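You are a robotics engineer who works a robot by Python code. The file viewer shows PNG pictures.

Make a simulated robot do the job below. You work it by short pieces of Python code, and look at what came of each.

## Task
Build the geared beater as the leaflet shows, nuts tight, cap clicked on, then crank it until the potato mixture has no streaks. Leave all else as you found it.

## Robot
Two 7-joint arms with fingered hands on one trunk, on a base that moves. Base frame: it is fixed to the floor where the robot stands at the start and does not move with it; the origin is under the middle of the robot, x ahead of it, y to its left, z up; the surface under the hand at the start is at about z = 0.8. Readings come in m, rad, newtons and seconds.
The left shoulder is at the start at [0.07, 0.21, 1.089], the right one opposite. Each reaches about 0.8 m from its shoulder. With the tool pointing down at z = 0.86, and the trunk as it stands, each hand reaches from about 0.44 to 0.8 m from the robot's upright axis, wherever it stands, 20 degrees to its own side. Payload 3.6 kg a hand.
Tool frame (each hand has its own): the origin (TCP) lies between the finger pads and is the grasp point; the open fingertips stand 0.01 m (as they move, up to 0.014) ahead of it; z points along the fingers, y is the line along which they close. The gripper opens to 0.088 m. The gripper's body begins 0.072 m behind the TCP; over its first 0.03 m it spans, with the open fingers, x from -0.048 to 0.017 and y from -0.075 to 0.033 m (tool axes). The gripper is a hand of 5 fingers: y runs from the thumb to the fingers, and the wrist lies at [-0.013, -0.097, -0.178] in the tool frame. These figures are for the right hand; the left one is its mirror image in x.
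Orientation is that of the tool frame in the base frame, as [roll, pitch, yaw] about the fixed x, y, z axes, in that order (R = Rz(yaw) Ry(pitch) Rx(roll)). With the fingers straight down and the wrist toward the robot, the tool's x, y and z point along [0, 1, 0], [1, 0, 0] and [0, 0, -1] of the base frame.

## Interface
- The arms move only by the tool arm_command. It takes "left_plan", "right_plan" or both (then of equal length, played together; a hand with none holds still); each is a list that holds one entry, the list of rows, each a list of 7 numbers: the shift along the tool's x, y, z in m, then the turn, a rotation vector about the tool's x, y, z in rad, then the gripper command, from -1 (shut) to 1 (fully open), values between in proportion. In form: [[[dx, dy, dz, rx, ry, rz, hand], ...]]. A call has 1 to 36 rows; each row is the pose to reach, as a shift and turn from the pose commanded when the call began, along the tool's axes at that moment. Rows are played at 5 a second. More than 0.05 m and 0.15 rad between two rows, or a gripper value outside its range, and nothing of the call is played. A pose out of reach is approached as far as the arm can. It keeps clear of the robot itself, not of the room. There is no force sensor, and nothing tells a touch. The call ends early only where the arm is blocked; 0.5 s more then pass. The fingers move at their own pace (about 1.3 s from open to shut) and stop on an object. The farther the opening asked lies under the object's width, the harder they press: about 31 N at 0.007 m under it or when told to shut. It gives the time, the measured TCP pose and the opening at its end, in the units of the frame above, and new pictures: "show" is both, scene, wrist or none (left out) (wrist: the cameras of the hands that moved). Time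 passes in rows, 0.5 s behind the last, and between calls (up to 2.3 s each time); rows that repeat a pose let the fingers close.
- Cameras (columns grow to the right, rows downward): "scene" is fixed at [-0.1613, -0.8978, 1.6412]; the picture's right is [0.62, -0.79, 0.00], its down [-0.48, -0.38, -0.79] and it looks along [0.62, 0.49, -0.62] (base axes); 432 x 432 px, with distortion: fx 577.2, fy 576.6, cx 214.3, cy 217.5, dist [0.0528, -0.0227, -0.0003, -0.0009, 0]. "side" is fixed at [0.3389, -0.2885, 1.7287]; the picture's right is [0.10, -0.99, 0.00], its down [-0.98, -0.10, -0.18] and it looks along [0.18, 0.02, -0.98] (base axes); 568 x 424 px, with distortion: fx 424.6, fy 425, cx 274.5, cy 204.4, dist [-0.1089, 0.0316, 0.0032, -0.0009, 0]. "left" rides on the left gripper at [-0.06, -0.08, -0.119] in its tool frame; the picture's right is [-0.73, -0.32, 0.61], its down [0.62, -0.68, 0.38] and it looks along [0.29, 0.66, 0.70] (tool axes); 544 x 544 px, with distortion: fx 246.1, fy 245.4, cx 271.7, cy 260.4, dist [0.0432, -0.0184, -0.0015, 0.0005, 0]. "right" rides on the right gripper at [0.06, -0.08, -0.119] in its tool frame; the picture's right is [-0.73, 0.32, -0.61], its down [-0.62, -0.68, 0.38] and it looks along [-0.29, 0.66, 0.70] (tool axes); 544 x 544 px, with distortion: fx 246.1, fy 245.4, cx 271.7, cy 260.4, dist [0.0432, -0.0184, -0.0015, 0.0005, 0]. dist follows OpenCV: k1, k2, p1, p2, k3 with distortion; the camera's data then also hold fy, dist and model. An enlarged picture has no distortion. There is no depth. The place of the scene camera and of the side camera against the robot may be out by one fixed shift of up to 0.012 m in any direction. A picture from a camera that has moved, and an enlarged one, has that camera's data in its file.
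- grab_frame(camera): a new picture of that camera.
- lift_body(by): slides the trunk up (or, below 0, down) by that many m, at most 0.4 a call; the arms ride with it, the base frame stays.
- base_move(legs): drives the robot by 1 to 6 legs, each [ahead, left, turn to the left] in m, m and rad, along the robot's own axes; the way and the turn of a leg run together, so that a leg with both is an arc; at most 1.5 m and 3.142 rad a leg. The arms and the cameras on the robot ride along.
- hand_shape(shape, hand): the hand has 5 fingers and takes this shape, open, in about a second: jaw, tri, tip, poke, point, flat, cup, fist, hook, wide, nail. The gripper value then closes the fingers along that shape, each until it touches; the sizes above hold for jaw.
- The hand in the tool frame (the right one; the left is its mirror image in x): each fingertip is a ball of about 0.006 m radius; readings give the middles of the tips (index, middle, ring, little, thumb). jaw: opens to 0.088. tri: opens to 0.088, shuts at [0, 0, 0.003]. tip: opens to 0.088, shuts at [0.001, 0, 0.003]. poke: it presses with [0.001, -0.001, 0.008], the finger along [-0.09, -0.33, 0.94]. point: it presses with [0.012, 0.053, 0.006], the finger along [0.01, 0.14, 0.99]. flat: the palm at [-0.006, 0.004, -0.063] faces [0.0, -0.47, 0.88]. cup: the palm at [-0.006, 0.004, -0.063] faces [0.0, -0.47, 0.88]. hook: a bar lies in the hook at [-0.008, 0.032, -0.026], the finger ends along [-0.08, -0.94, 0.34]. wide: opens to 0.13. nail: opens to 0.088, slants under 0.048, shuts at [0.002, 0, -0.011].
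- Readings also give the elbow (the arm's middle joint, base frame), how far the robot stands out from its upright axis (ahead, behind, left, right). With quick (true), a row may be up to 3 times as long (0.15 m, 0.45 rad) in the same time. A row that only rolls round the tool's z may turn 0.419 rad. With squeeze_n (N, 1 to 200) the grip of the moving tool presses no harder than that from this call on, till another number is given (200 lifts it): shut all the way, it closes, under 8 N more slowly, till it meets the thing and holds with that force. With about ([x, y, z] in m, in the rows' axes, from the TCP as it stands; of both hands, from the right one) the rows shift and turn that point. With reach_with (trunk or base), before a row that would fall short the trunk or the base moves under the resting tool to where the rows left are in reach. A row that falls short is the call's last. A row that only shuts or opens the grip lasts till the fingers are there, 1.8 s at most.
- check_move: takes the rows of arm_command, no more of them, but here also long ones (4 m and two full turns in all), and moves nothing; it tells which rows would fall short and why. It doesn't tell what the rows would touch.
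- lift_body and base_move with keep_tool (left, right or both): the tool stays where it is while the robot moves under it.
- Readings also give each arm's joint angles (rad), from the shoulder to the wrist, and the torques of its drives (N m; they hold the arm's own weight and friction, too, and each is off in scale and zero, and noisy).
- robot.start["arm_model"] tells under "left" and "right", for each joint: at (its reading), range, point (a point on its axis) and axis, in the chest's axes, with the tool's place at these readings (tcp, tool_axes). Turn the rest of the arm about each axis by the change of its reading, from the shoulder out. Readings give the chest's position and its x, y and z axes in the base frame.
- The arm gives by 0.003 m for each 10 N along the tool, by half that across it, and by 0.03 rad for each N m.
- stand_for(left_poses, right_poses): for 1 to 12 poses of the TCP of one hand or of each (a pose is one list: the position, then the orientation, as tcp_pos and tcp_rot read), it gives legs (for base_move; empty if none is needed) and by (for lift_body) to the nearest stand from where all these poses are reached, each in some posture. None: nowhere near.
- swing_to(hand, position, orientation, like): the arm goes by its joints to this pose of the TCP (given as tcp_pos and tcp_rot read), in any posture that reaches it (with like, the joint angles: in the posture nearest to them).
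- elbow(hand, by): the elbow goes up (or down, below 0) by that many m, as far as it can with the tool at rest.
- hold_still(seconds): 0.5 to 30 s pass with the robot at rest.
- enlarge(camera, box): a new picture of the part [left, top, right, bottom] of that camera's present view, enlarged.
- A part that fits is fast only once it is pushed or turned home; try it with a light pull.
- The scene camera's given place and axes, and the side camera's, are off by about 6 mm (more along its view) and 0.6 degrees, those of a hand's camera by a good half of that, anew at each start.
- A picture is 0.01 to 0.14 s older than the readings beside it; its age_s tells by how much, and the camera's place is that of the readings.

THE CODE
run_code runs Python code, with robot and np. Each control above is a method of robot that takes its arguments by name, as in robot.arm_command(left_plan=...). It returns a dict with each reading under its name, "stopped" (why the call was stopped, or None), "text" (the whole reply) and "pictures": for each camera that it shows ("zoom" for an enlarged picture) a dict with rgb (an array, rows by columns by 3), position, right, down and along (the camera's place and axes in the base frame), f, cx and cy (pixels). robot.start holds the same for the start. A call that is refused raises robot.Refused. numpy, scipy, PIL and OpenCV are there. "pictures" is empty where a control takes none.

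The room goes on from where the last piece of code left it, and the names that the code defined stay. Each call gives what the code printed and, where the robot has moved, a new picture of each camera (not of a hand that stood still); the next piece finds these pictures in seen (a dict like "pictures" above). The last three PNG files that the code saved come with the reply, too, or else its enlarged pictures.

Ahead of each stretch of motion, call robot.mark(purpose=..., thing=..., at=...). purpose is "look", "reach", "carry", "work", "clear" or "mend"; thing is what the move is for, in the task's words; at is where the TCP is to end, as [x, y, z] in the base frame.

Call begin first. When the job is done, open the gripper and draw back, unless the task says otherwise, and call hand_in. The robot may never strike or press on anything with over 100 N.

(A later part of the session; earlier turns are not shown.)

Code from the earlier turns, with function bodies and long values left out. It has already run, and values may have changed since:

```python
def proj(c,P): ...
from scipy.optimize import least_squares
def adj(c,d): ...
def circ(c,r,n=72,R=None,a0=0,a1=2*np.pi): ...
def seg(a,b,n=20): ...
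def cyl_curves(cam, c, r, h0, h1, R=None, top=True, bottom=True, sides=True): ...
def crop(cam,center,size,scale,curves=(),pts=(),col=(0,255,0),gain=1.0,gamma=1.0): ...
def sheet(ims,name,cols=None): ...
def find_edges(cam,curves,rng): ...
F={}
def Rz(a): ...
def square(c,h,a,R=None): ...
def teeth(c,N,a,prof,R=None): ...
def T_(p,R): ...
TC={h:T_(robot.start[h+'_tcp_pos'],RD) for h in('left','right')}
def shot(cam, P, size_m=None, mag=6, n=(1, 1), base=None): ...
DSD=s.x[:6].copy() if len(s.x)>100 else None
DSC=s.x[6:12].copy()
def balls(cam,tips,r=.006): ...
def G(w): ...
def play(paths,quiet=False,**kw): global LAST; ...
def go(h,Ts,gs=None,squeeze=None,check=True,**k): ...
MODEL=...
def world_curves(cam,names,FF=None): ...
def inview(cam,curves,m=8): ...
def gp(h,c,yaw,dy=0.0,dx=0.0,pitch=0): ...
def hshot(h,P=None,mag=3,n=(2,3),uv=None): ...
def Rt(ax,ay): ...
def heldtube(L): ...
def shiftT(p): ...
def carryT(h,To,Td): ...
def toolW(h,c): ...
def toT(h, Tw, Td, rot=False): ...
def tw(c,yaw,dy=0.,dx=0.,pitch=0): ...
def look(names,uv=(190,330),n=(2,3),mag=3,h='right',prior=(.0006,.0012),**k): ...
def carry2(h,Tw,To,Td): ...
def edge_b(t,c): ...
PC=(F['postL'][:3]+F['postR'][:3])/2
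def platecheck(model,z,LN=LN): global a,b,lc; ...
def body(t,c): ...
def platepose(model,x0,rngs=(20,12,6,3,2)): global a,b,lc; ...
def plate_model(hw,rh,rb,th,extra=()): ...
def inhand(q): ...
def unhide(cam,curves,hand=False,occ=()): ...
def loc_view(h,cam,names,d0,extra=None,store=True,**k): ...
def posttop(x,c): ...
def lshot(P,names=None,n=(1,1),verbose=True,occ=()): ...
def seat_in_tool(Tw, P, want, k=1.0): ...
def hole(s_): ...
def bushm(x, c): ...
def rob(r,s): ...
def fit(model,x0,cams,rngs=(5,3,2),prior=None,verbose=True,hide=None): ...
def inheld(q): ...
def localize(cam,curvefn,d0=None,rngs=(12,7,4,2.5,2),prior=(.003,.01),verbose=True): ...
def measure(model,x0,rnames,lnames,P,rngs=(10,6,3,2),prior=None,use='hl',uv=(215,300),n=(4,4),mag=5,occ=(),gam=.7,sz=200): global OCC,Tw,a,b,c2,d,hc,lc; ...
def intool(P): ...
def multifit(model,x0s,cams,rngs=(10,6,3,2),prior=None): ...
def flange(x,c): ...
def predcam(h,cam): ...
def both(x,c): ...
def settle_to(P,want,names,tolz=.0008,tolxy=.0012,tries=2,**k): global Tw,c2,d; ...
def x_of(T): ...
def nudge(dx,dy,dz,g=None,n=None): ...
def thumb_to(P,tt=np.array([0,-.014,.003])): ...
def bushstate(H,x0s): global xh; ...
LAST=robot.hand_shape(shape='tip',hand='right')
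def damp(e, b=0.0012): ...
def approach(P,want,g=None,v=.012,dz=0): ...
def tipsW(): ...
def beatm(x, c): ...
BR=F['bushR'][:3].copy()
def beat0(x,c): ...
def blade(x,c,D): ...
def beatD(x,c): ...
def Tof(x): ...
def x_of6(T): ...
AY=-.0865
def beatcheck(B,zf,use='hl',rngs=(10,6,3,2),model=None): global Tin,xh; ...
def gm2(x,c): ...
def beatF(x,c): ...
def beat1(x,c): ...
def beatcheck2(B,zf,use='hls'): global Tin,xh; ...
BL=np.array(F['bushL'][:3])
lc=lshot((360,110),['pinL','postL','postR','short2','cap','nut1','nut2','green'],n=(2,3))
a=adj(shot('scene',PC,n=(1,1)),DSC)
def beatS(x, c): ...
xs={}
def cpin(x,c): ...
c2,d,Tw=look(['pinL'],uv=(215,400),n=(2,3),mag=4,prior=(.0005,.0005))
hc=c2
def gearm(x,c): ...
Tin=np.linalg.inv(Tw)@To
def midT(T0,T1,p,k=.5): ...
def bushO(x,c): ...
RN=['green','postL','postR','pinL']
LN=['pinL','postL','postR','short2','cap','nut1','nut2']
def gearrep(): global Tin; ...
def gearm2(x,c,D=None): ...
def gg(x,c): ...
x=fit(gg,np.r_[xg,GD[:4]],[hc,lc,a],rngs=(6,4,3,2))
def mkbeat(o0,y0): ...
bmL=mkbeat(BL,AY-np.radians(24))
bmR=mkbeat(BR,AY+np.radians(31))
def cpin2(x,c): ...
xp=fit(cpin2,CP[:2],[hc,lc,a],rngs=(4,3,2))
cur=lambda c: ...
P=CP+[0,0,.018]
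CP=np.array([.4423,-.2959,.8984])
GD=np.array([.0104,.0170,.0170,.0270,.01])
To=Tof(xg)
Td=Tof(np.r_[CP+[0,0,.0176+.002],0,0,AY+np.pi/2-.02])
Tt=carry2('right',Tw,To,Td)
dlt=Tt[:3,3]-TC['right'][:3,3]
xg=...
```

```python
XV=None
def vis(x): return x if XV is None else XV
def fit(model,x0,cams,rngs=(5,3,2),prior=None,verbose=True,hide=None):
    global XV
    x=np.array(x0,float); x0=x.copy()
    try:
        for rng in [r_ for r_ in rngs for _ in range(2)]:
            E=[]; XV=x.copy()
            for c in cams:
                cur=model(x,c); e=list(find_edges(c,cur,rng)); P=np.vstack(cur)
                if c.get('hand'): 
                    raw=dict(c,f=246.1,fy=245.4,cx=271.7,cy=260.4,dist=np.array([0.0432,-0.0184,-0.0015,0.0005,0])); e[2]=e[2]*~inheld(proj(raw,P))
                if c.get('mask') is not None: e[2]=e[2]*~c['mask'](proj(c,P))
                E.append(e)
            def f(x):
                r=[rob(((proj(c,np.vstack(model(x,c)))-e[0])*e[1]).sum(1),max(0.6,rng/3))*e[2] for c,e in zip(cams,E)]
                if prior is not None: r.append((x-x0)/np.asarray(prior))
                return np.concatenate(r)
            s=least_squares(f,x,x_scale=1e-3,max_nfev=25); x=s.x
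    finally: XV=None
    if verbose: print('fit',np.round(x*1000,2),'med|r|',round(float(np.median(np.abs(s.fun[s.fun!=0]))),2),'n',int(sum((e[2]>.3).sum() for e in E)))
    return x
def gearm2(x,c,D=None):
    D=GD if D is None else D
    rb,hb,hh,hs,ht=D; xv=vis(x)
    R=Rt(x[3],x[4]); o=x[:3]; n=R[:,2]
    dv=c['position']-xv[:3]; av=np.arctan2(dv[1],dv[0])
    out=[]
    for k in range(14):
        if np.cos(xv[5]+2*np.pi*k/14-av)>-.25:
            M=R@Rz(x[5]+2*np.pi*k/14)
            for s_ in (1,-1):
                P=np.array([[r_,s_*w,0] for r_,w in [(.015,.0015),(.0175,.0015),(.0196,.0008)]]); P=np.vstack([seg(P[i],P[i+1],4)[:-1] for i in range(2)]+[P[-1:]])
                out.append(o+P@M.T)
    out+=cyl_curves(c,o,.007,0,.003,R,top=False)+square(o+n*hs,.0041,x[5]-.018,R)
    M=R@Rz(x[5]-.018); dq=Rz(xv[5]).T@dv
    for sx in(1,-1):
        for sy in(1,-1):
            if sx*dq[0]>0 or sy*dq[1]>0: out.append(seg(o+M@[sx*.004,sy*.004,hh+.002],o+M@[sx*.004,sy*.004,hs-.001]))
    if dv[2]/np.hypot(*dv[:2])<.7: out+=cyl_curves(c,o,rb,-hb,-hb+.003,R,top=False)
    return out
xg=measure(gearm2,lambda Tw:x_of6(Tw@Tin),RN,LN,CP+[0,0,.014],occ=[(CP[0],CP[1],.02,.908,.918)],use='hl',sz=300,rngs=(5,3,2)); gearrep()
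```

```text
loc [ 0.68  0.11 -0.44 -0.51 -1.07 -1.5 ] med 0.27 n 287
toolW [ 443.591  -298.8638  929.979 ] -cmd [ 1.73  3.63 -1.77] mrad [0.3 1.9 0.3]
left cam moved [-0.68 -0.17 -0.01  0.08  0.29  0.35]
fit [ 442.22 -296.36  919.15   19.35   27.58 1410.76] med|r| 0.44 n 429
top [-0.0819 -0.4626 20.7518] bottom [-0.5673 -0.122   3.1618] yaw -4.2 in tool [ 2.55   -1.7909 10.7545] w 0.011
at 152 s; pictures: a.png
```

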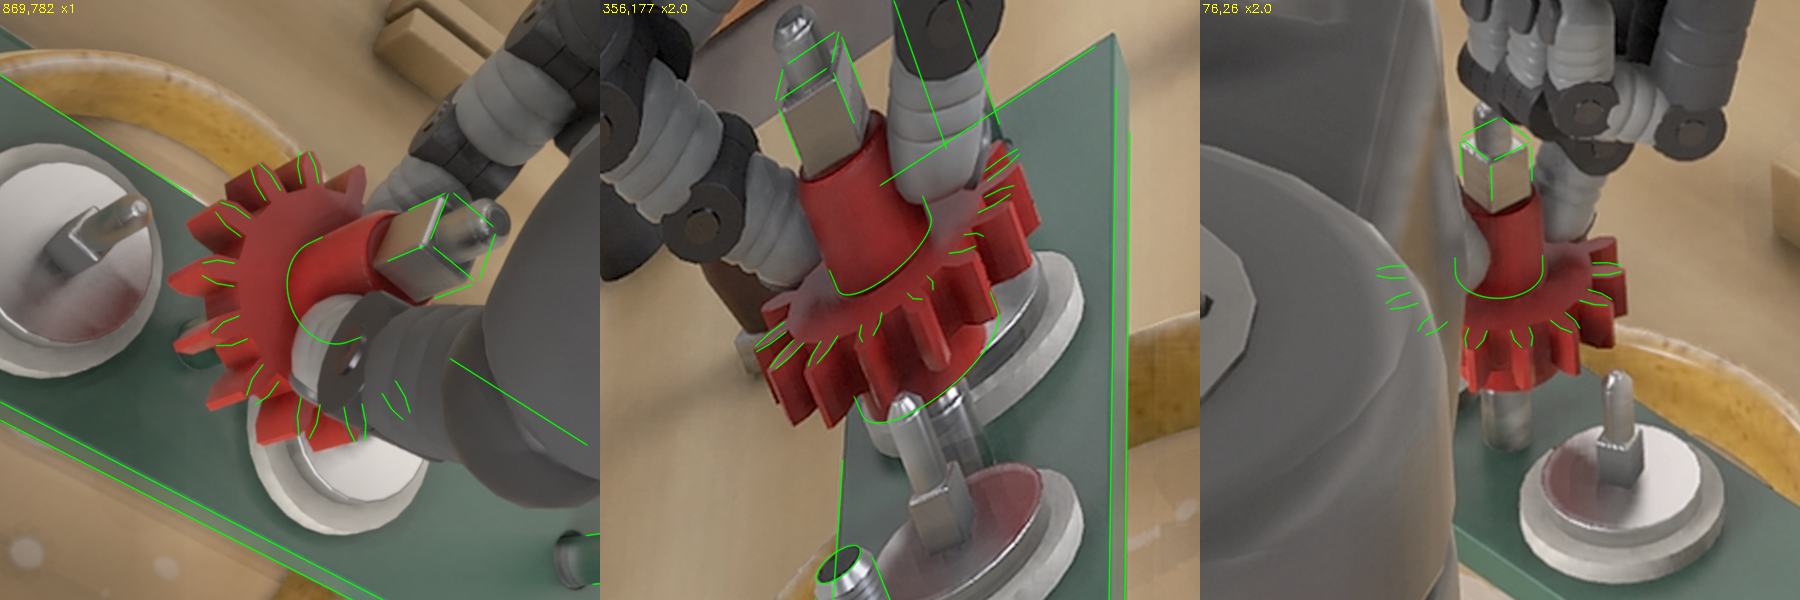

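```python
r=nudge(.0002,.0002,-.009,n=6)
xg=measure(gearm2,lambda Tw:x_of6(Tw@Tin),RN,LN,CP+[0,0,.008],occ=[(CP[0],CP[1],.02,.90,.91)],use='hl',sz=300,rngs=(5,3,2)); gearrep()
```

```text
right t 153.7 cmd [ 442.0618 -302.2966  922.747 ] read-cmd mm [0.8 0.9 3. ] mrad [ 1.  3. -0.] w 0.0111
loc [ 0.05  0.61 -0.63 -0.81  0.36 -0.21] med 0.2 n 262
toolW [ 444.685  -298.5047  920.6039] -cmd [ 2.62  3.79 -2.14] mrad [-0.   3.4 -0.4]
left cam moved [-0.67 -0.09 -0.06 -0.09  0.4   0.26]
fit [ 443.6  -296.29  909.19   10.59   12.81 1374.34] med|r| 0.32 n 529
top [ 1.2989 -0.3925 10.7947] bottom [ 1.0736 -0.2062 -6.8029] yaw -6.3 in tool [ 2.3464 -1.4379 11.3433] w 0.0111
at 154 s; pictures: scene, right, side, a.png
```

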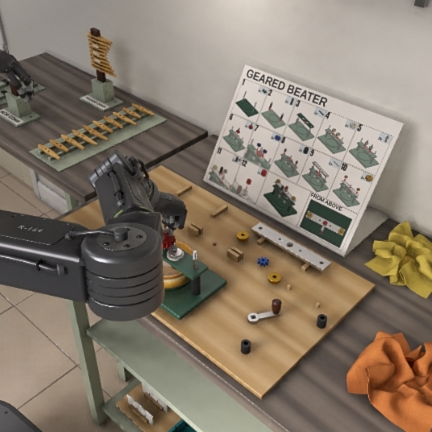

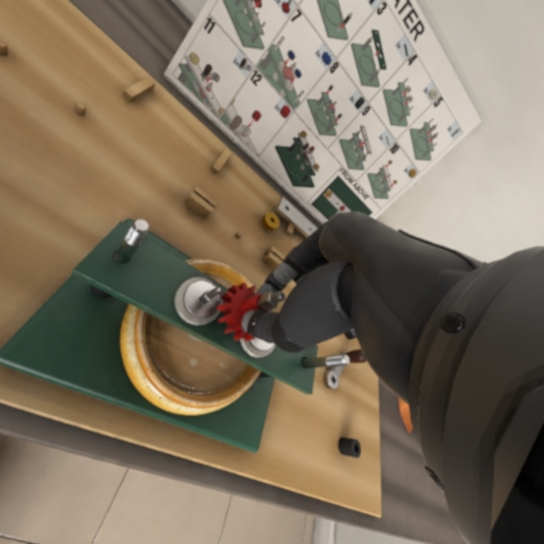

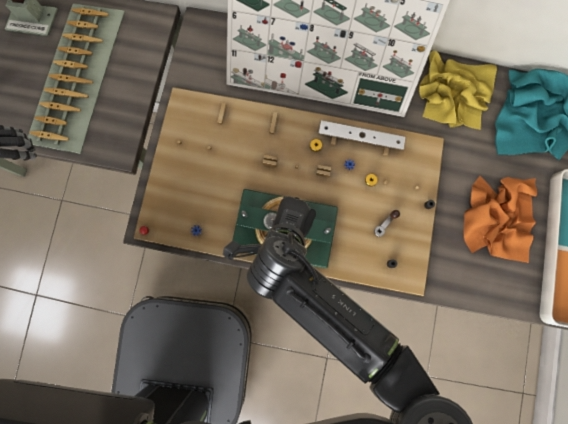

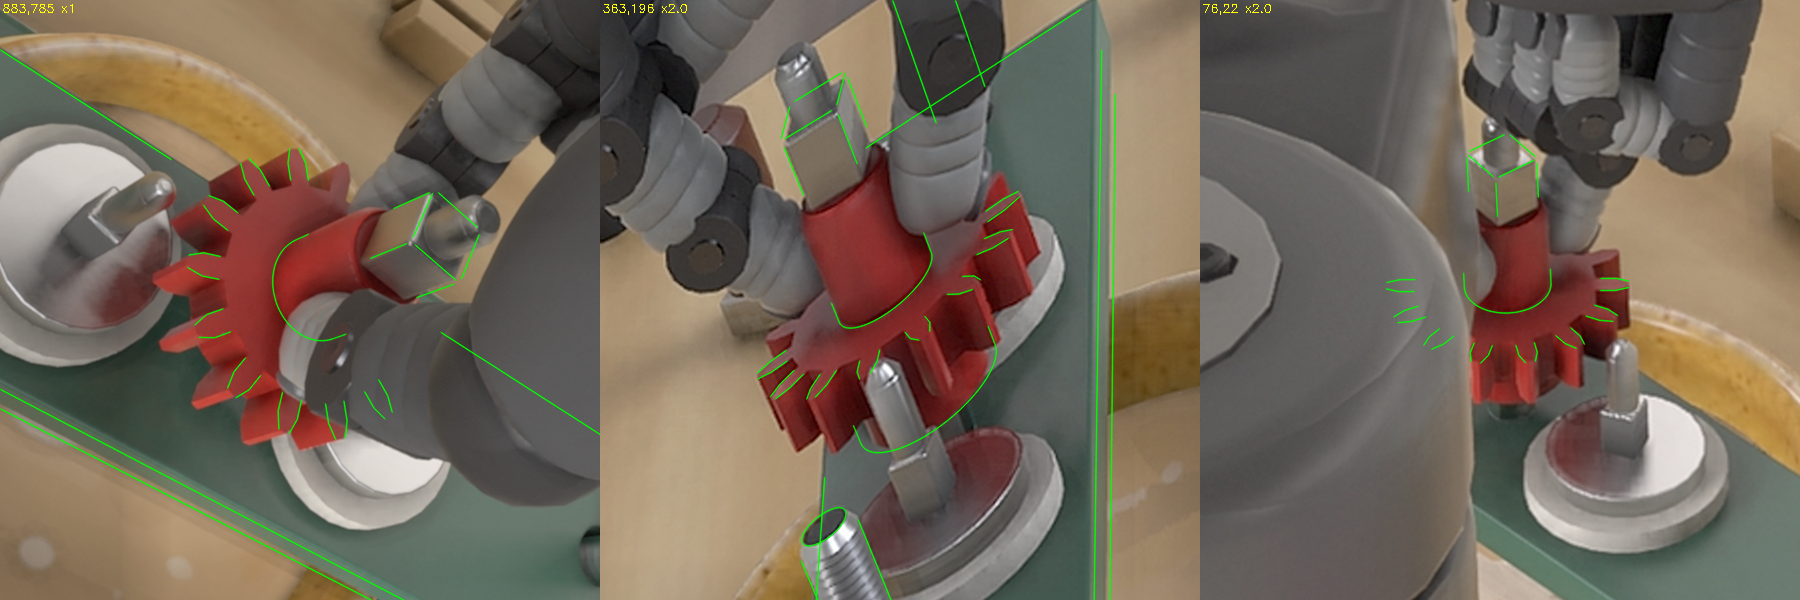

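```python
def rotz_about(P,ang): return shiftT(P)@T_(np.zeros(3),Rz(ang))@shiftT(-np.asarray(P))
off=Tw[:3,3]-TC['right'][:3,3]
Tt=shiftT([-.0004,.0001,-.0080])@rotz_about(xg[:3]-off,np.radians(4.5))@TC['right']
r=go('right',Tt,v=.003,w=.04)
xg=measure(gearm2,lambda Tw:x_of6(Tw@Tin),RN,LN,CP+[0,0,.003],occ=[(CP[0],CP[1],.02,.892,.902)],use='hl',sz=300,rngs=(5,3,2)); gearrep()
```

```text
right t 154.8 cmd [ 441.832  -302.1046  914.747 ] read-cmd mm [0.2 1.9 2.5] mrad [ 2.  1. -4.] w 0.0111
loc [ 0.64 -0.09 -0.26 -0.13  0.29 -0.47] med 0.22 n 285
toolW [ 444.3651 -297.9406  912.425 ] -cmd [ 2.53  4.16 -2.32] mrad [ 2.2  1.1 -4.2]
left cam moved [-0.6  -0.07  0.   -0.03  0.39  0.38]
fit [ 443.21 -296.    901.29   -1.48    1.64 1452.2 ] med|r| 0.37 n 517
top [ 0.9096 -0.1004  2.8929] bottom [  0.8807  -0.1265 -14.7071] yaw -1.8 in tool [ 2.1349 -1.3464 11.0749] w 0.0111
at 155 s; pictures: scene, right, side, a.png
```

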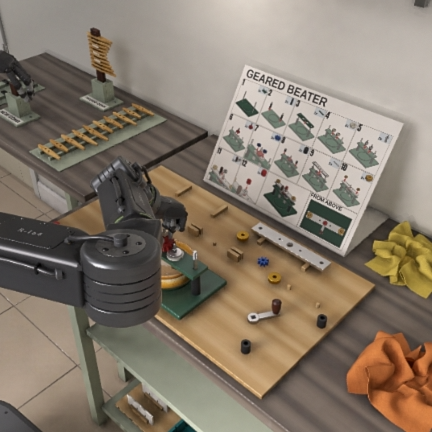

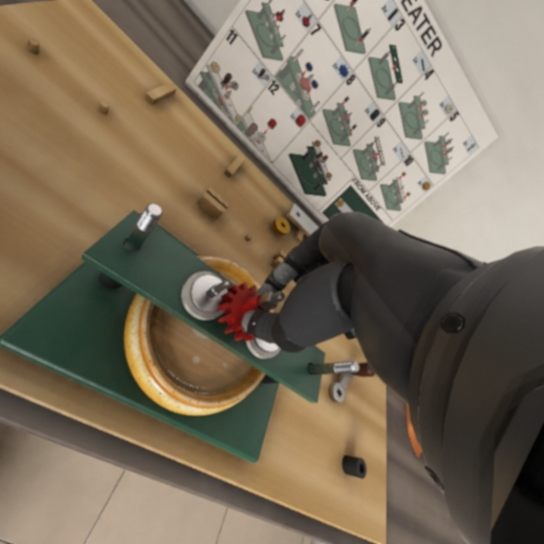

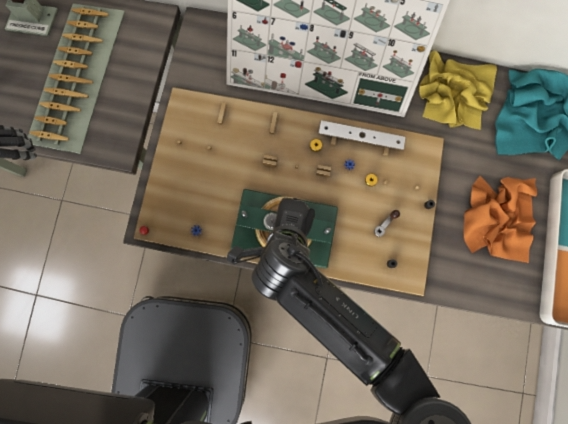

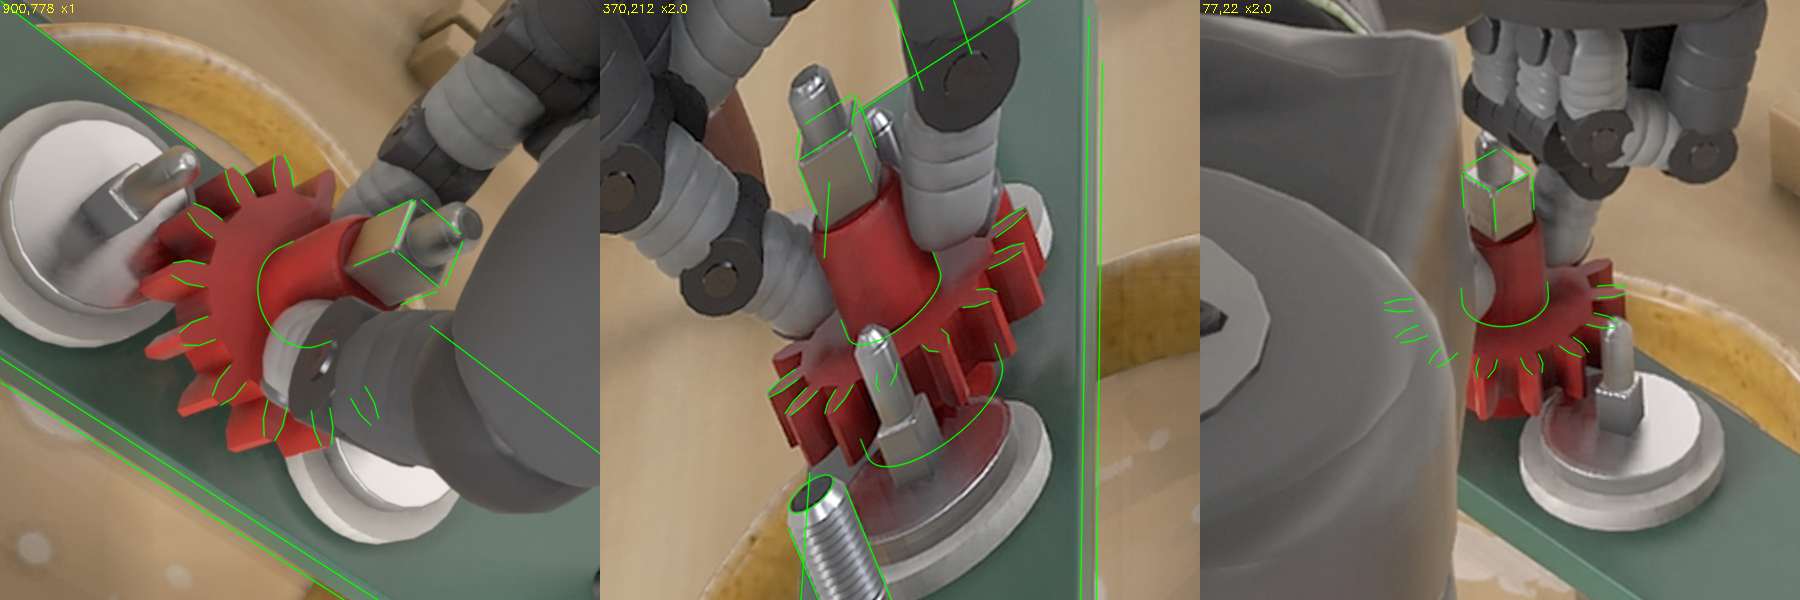

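```python
a2=adj(shot('scene',Tw[:3,3]+[0,0,.02]),DSC)
lc2=lshot(Tw[:3,3]+[0,0,.03],None,n=(2,2))
def tw(P): return np.atleast_2d(P)@Tw[:3,:3].T+Tw[:3,3]
def gridx(xt,ys=np.arange(-.02,.061,.02),zs=np.arange(-.06,-.001,.01)):
    return [tw(seg(np.array([xt,ys[0],z]),np.array([xt,ys[-1],z]),5)) for z in zs]+[tw(seg(np.array([xt,y,zs[0]]),np.array([xt,y,zs[-1]]),5)) for y in ys]
ft=tw(np.array(LAST['right_fingertips']))
P=Tw[:3,3]+[0,0,.025]
sheet([crop(a2,P,320,2,balls(a2,ft),gamma=.6),crop(a2,P,320,2,gridx(-.043),gamma=.6),crop(lc2,P,426,1.5,balls(lc2,ft)+gridx(-.002),gamma=.6)],'a.png')
```

```text
at 155 s; pictures: a.png
```

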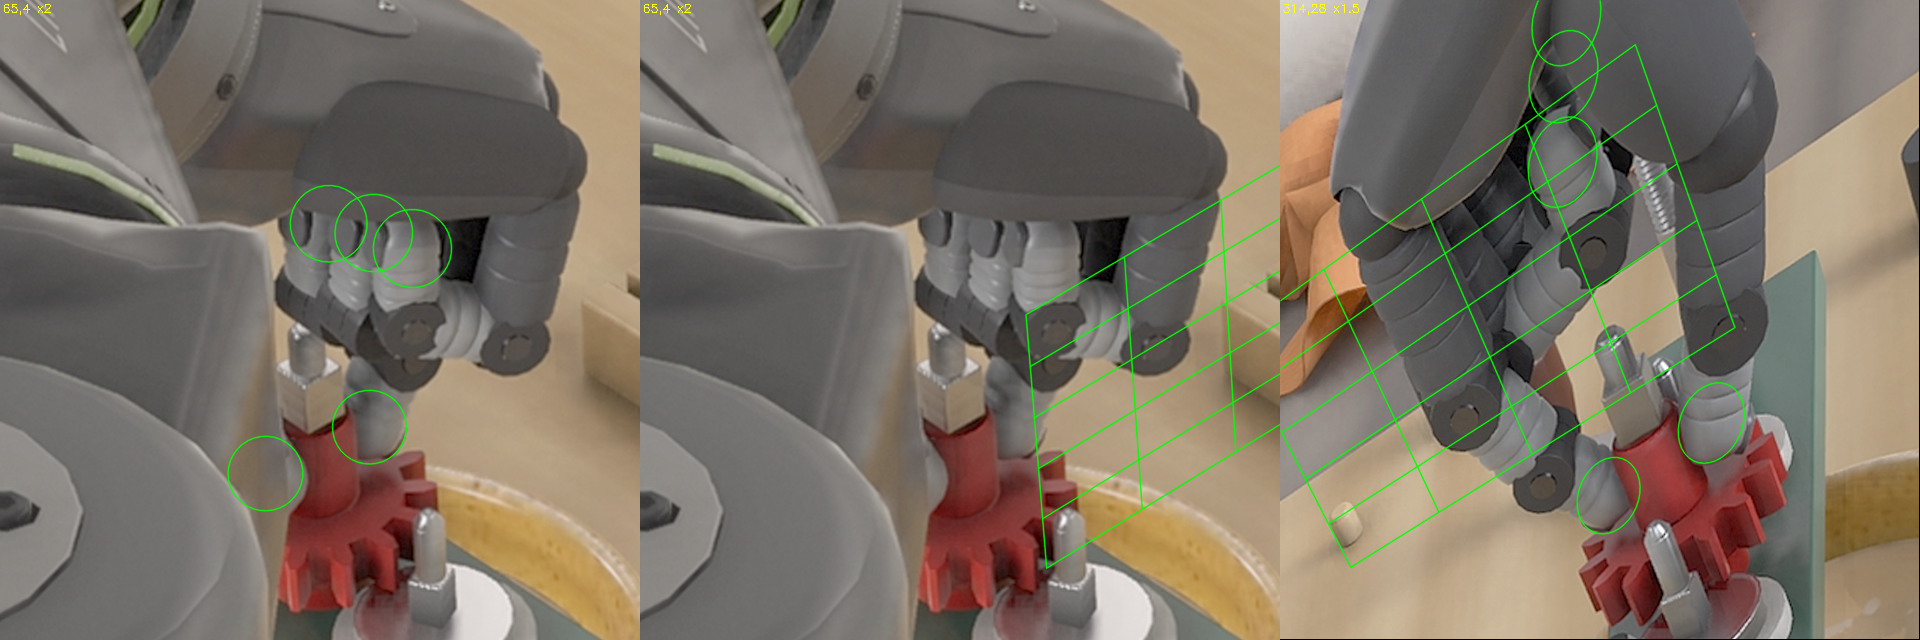

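```python
F['gear']=xg.copy(); MODEL['gear']=gearm2
T0=TC['right'].copy()
robot.mark(purpose='clear',thing='red gear',at=list(T0[:3,3]+[0,0,.04]))
r=play({'right':[(T0,G(.028))]})
PR=np.array(F['pinR'][:3])
Th=gp('right',PR+[0,0,.016],-17.5,dy=-.001,dx=.001)
robot.mark(purpose='reach',thing='blue pinion (right)',at=list(Th[:3,3]))
up=shiftT([0,0,.05])@T0
r=go('right',[up,midT(T0,Th,[.53,-.365,.95],.5),shiftT([0,0,.03])@Th,Th],[G(.03)]*4,blend=.025)
```

```text
right t 156.6 cmd [ 441.832  -302.1046  914.747 ] read-cmd mm [0.2 2.  2.1] mrad [ 4.  3. -2.] w 0.0285
right t 159.1 cmd [ 597.5638 -431.1374  833.3887] read-cmd mm [-0.6  1.9  1.4] mrad [ 0. -2.  3.] w 0.0297
at 159 s; pictures: scene, right, side
```

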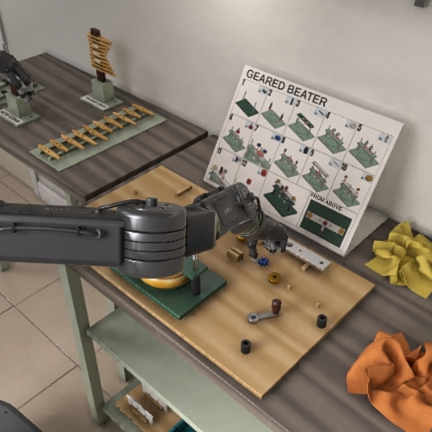

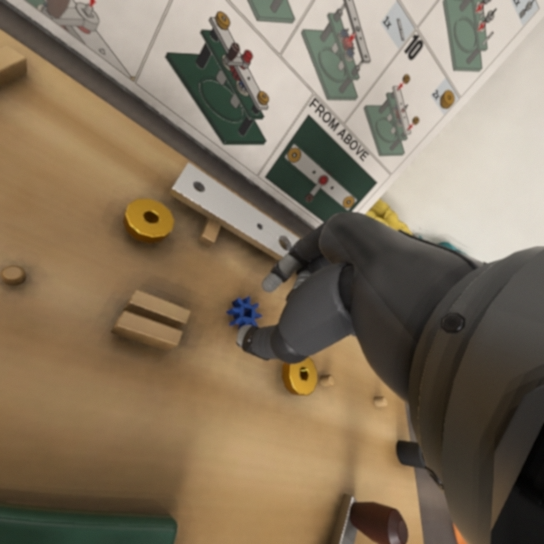

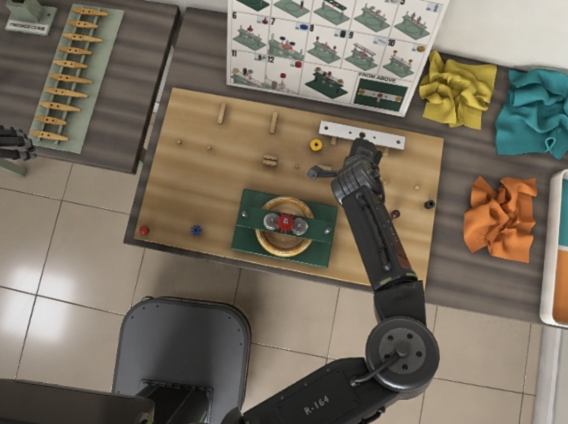

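```python
OCC=[]
c2,d,Tw=look(['pinR','nut1','nut2'],uv=(225,295),n=(3,3),mag=5,prior=(.0008,.0008))
print('in tool',intool(PR),LAST['right_fingertips'][0],LAST['right_fingertips'][4]); tp=tipsW()
a=adj(shot('scene',PR),DSC)
sheet([crop(c2,PR,300,2,world_curves(c2,['pinR'])+balls(c2,tp),gamma=.7),crop(a,PR,200,3,world_curves(a,['pinR'])+balls(a,tp),gamma=.7)],'b.png')
lc=lshot((360,110),LN,n=(2,3)); b=adj(shot('side',PC+[0,0,0]),DSD)
xg=fit(gearm2,F['gear'],[lc,b],rngs=(4,3,2),prior=[.001,.001,.0005,.01,.01,1]); print('gear yaw',np.degrees(xg[5]-AY-np.pi/2))
P=CP
cur=lambda c:gearm2(xg,c)+bmR(np.r_[xs['beatR'][:3],AY+np.radians(23)],c)+bmL(xs['beatL'],c)
sheet([crop(lc,P,300,3,cur(lc),gamma=.7),crop(b,P,300,3,cur(b),gamma=.7)],'a.png')
```

```text
loc [ 1.13  0.37 -0.45 -0.4   0.32  0.51] med 0.46 n 368
toolW [ 599.9336 -426.4468  829.8591] -cmd [ 2.37  4.69 -3.53] mrad [ 0.1 -1.5  3.1]
in tool [ 0.5544 -1.7916 14.9681] [-0.0002, 0.0212, 0.0022] [0.0003, -0.0217, 0.0019]
left cam moved [-0.66 -0.3  -0.07  0.03  0.12  0.41]
fit [ 442.9  -296.31  901.14    3.1    -5.62 1453.1 ] med|r| 0.34 n 599
gear yaw -1.7874071802107416
at 159 s; pictures: b.png, a.png
```

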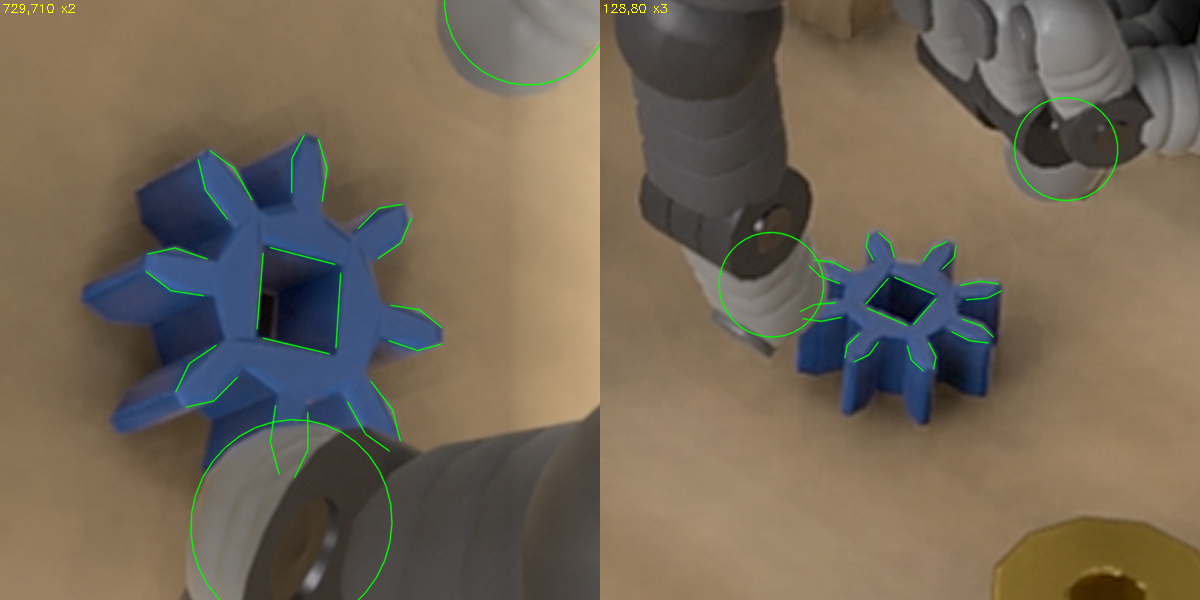

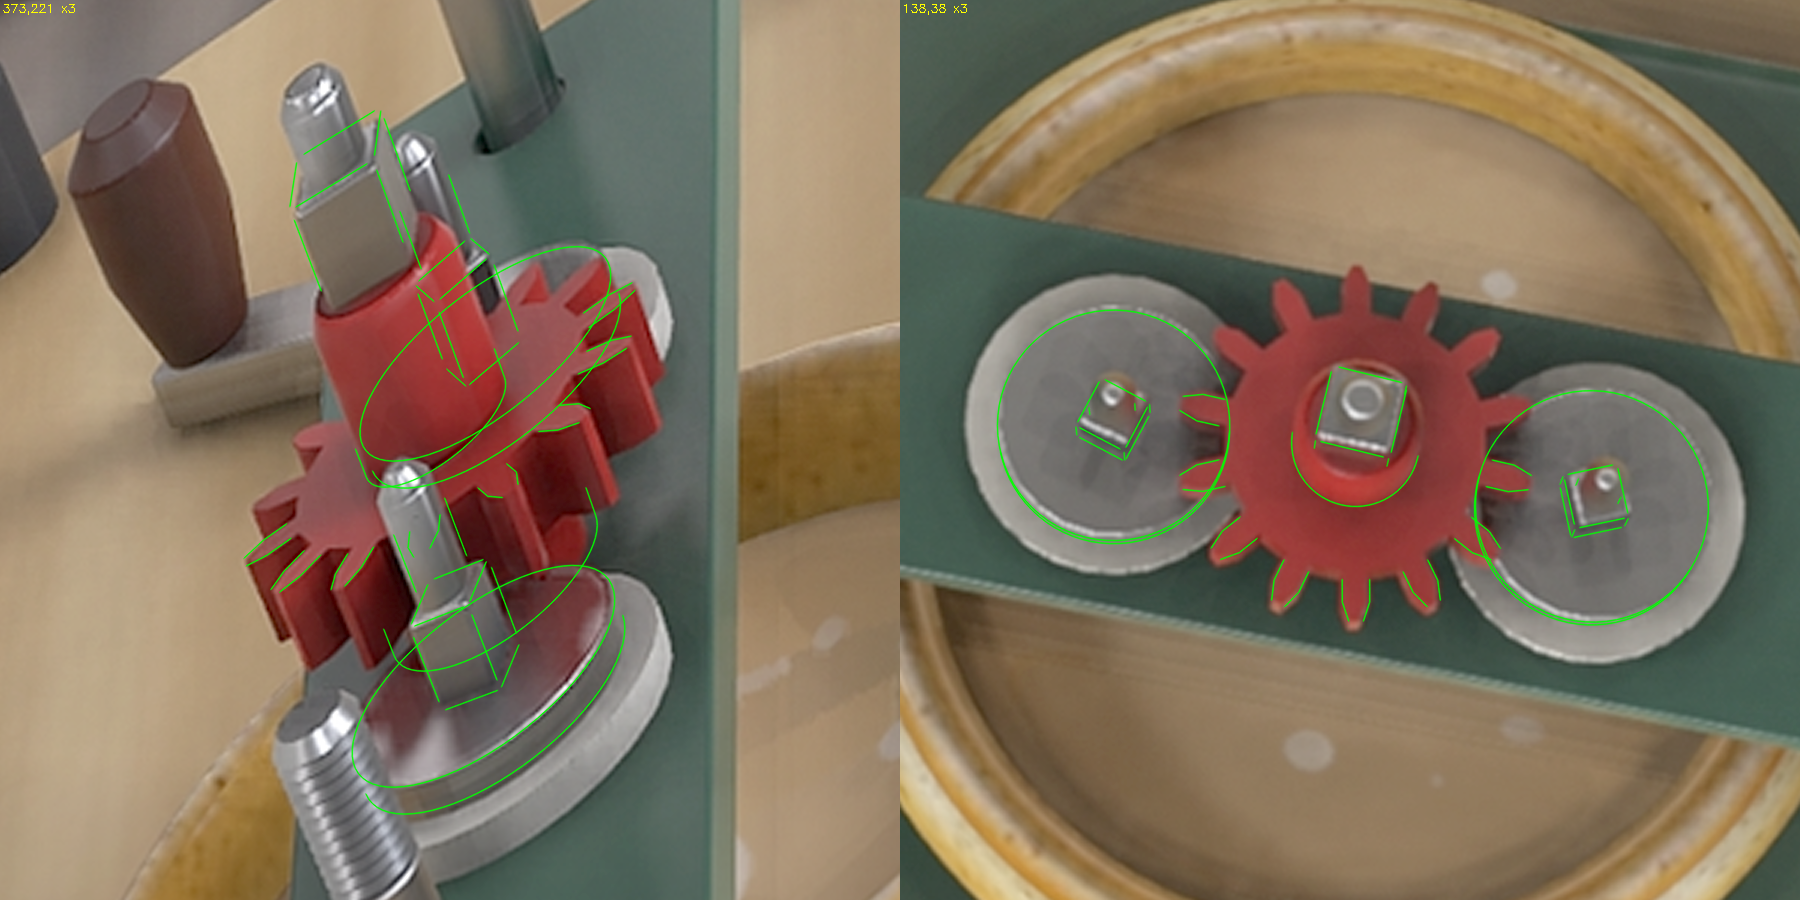

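```python
F['gear']=xg.copy(); F['beatR']=np.r_[xs['beatR'][:3],AY+np.radians(23)]; F['beatL']=np.r_[xs['beatL'][:3],AY-np.radians(19)]
robot.mark(purpose='reach',thing='blue pinion (right)',at=list(PR))
r=approach(PR,np.array([.0005,-.0005,.0004]),g=G(.027),v=.008)
c2,d,Tw=look(['pinR','nut1','nut2'],uv=(225,295),n=(3,3),mag=5,prior=(.0008,.0008))
print('in tool',intool(PR),LAST['right_fingertips'][0],LAST['right_fingertips'][4]); tp=tipsW()
a=adj(shot('scene',PR),DSC)
sheet([crop(c2,PR,300,2,world_curves(c2,['pinR'])+balls(c2,tp),gamma=.7),crop(a,PR,200,3,world_curves(a,['pinR'])+balls(a,tp),gamma=.7)],'b.png')
```

```text
right t 160.1 cmd [ 597.026  -430.9405  818.8188] read-cmd mm [0.7 1.6 1.3] mrad [ 0. -2.  3.] w 0.0281
loc [ 0.56  0.93  0.19  0.26  0.25 -0.13] med 0.49 n 367
toolW [ 600.0217 -425.9411  815.7498] -cmd [ 3.    5.   -3.07] mrad [ 0.7 -1.6  2.5]
in tool [ 0.0511 -1.7051  0.8589] [-0.0004, 0.02, 0.0031] [0.0001, -0.02, 0.0012]
at 160 s; pictures: scene, right, side, b.png
```

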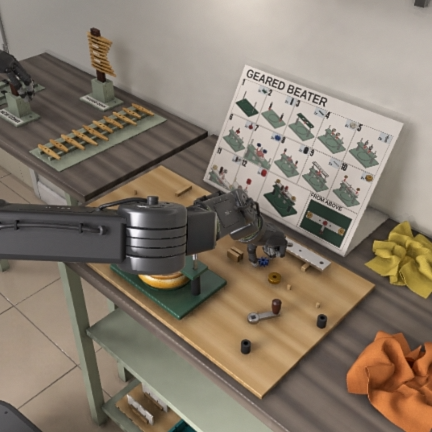

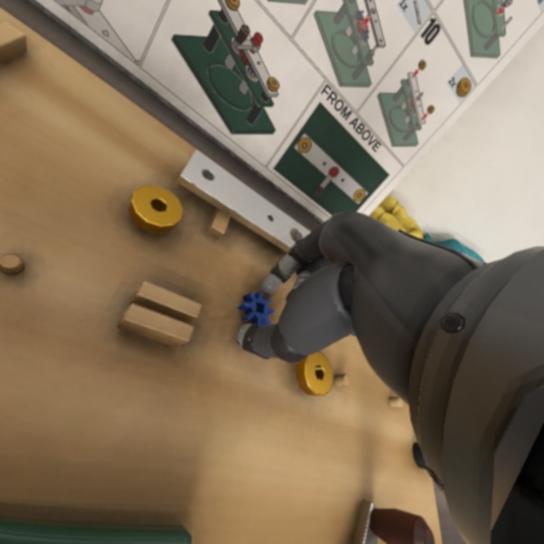

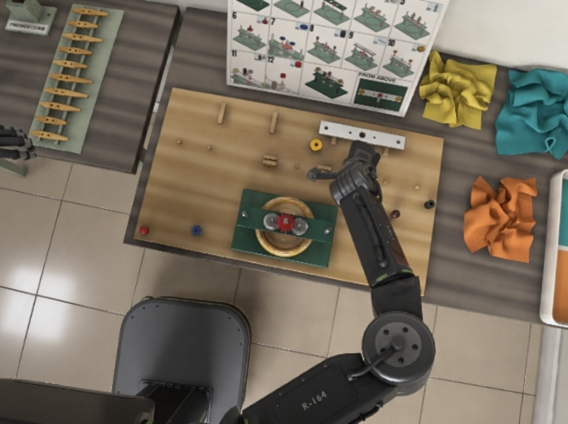

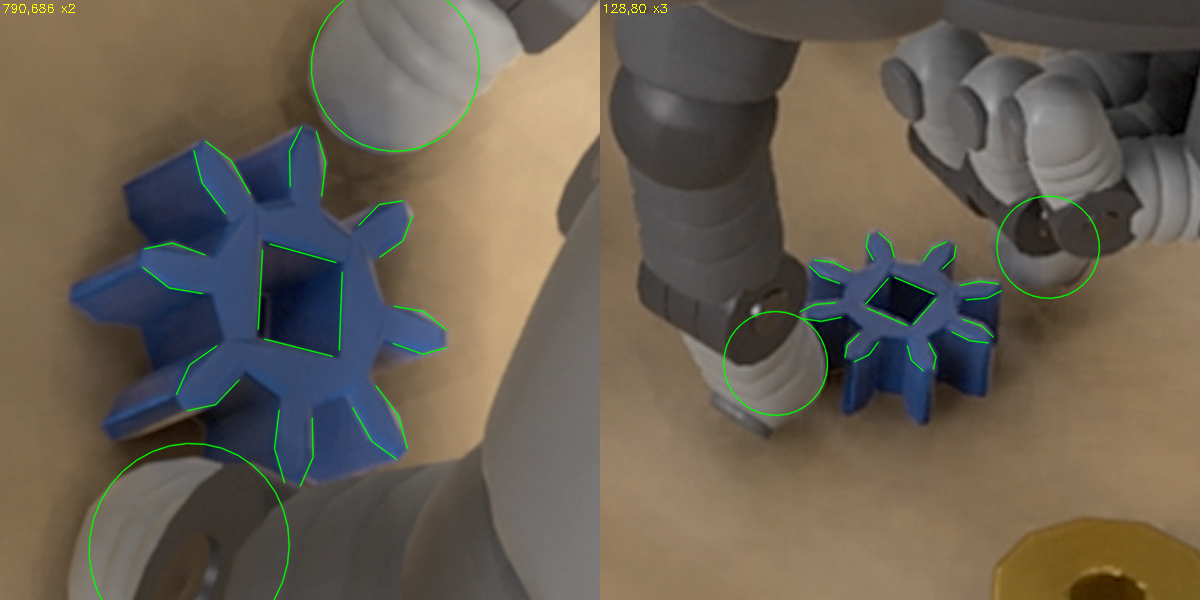

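```python
T1=shiftT([-.0005,0,-.0009])@TC['right']
r=play({'right':[(T1,G(.024)),(T1,-1.)]},squeeze_n=7)
print(LAST['right_fingertips'][0],LAST['right_fingertips'][4])
robot.mark(purpose='carry',thing='blue pinion (right)',at=[.4385,-.3275,.903])
r=nudge(0,0,.016,n=4)
print(LAST['right_fingertips'][0],LAST['right_fingertips'][4])
c2,d,Tw=look(['nut1','nut2','grey'],uv=(225,285),n=(3,3),mag=5,prior=(.0008,.0008)); hc=c2; hc['hand']=True
def pinm(x,c):
    R=Rt(x[3],x[4]); o=x[:3]; xv=vis(x); dv=c['position']-xv[:3]; av=np.arctan2(dv[1],dv[0])
    out=teeth(o,8,x[5],[(.0075,.0013),(.010,.0015),(.012,.0006)],R)+square(o,.0032,x[5],R)
    return out
a=adj(shot('scene',PR+[0,0,.016]),DSC)
xq=multifit(pinm,[[*(PR+[0,0,z]),0,0,.088] for z in(.014,.016)],[hc,a],rngs=(10,6,3,2))
print('in tool',intool(xq),np.degrees(xq[5])); tp=tipsW()
sheet([crop(c2,xq[:3],300,2,pinm(xq,c2)+balls(c2,tp),gamma=.7),crop(a,xq[:3],200,3,pinm(xq,a)+balls(a,tp),gamma=.7)],'b.png')
```

```text
right t 161.4 cmd [ 596.526  -430.9405  817.9188] read-cmd mm [-0.3  1.7  2.9] mrad [ 0. -2.  3.] w 0.0178
[0.0016, 0.0128, 0.0032] [0.0004, -0.0142, 0.002]
right t 162.7 cmd [ 596.526  -430.9405  833.9188] read-cmd mm [0.5 2.7 1.4] mrad [ 0. -2.  3.] w 0.0167
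[0.0016, 0.0128, 0.0032] [0.0004, -0.0142, 0.002]
loc [ 0.12 -0.32 -1.13 -0.75 -2.14  0.35] med 0.49 n 457
toolW [ 599.2223 -426.1911  829.8633] -cmd [ 2.7   4.75 -4.06] mrad [-0.3 -4.   3. ]
best 0.54 [ 598.54 -425.72  829.93   12.77   34.11  119.87]
in tool [ 0.2486 -0.7936 -0.0663] 6.868327928123905
at 163 s; pictures: scene, right, side, b.png
```

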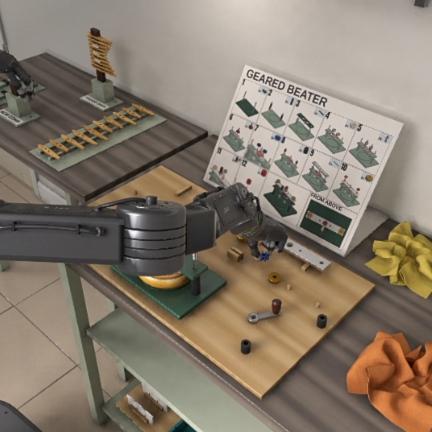

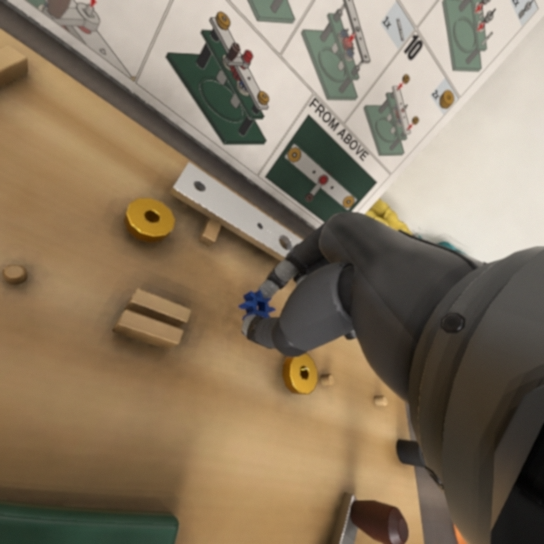

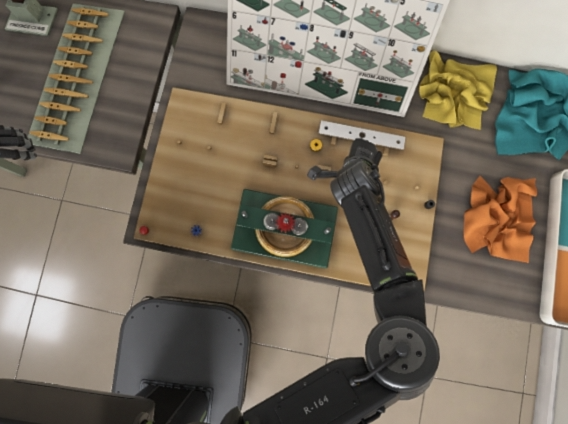

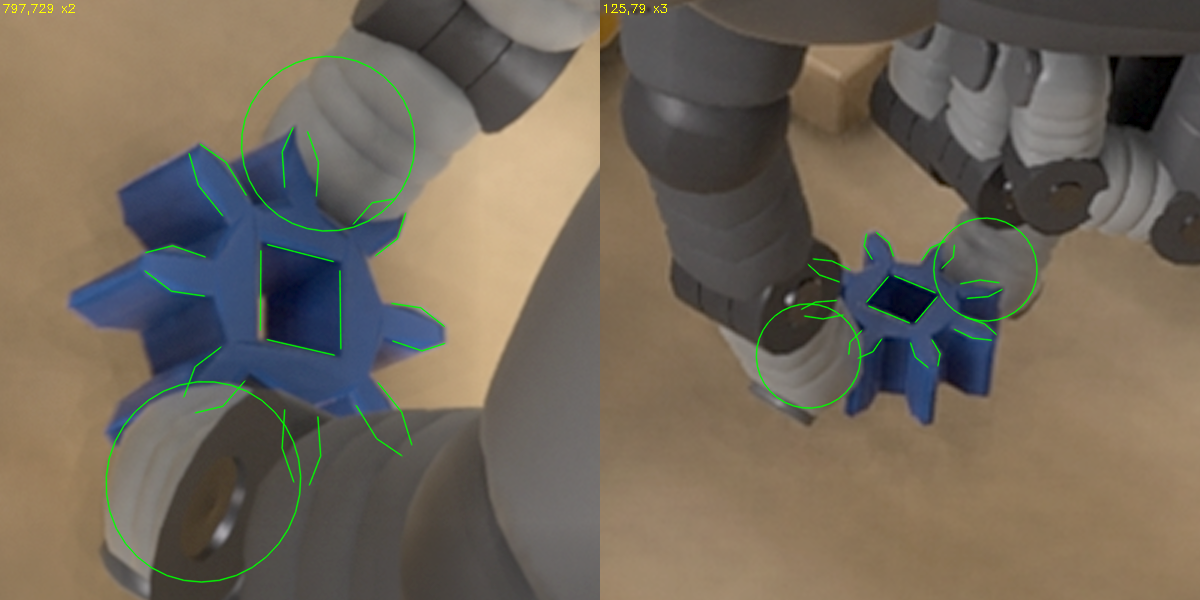

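```python
SR=np.array(F['beatR'][:3]); SR[2]=.8912
To=Tof(np.r_[xq[:3],.005,.015,xq[5]]); Tin=np.linalg.inv(Tw)@To
Td=Tof(np.r_[SR+[0,0,.021+.009+.004],0,0,AY+np.radians(24)])
Tt=carry2('right',Tw,To,Td); Tt[:3,3]+=[.0005,0,-.001]
print(Tt[:3,3])
T0=TC['right']
r=go('right',[midT(T0,Tt,[.58,-.42,.90],.2),midT(T0,Tt,[.49,-.345,.95],.8),shiftT([0,0,.018])@Tt,Tt],v=.036,blend=.025)
RN=['green','postL','postR','beatL','pinL']; LN=['pinL','postL','postR','short2','cap','nut1','nut2']
def pinrep(S,yaw0):
    global Tin
    n=Rt(*xq[3:5])[:,2]; Tin=np.linalg.inv(Tw)@Tof(xq)
    print('top',(xq[:3]-S)*1000,'bottom',(xq[:3]-.009*n-S)*1000,'yaw',np.degrees(xq[5]-AY).round(1),'in tool',intool(xq),'w',LAST['right_width'])
xq=measure(pinm,lambda Tw:x_of6(Tw@Tin),RN,LN,SR+[0,0,.022],occ=[(SR[0],SR[1],.013,.916,.926)],use='hs',sz=200,rngs=(6,4,3,2),prior=[1,1,1,.03,.03,1]); pinrep(SR,23)
```

```text
[ 0.4385 -0.3282  0.9282]
right t 165.2 cmd [ 438.5433 -328.2234  928.2047] read-cmd mm [1.4 1.9 1.3] mrad [ 4. -0.  1.] w 0.0148
loc [ 0.26 -0.98  0.3  -0.26  0.52 -2.46] med 0.37 n 401
toolW [ 441.7233 -325.1095  925.2741] -cmd [ 3.18  3.11 -2.93] mrad [ 4.   0.3 -1.3]
left cam moved [-0.53 -0.33 -0.18  0.07  0.5   0.25]
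fit [ 441.28 -324.81  924.55   11.08   -3.61  275.12] med|r| 0.38 n 217
top [ 1.3133 -1.659  33.3459] bottom [ 1.3458 -1.5593 24.3465] yaw 20.7 in tool [ 0.25   -0.4764  0.722 ] w 0.0148
at 165 s; pictures: scene, right, side, a.png
```

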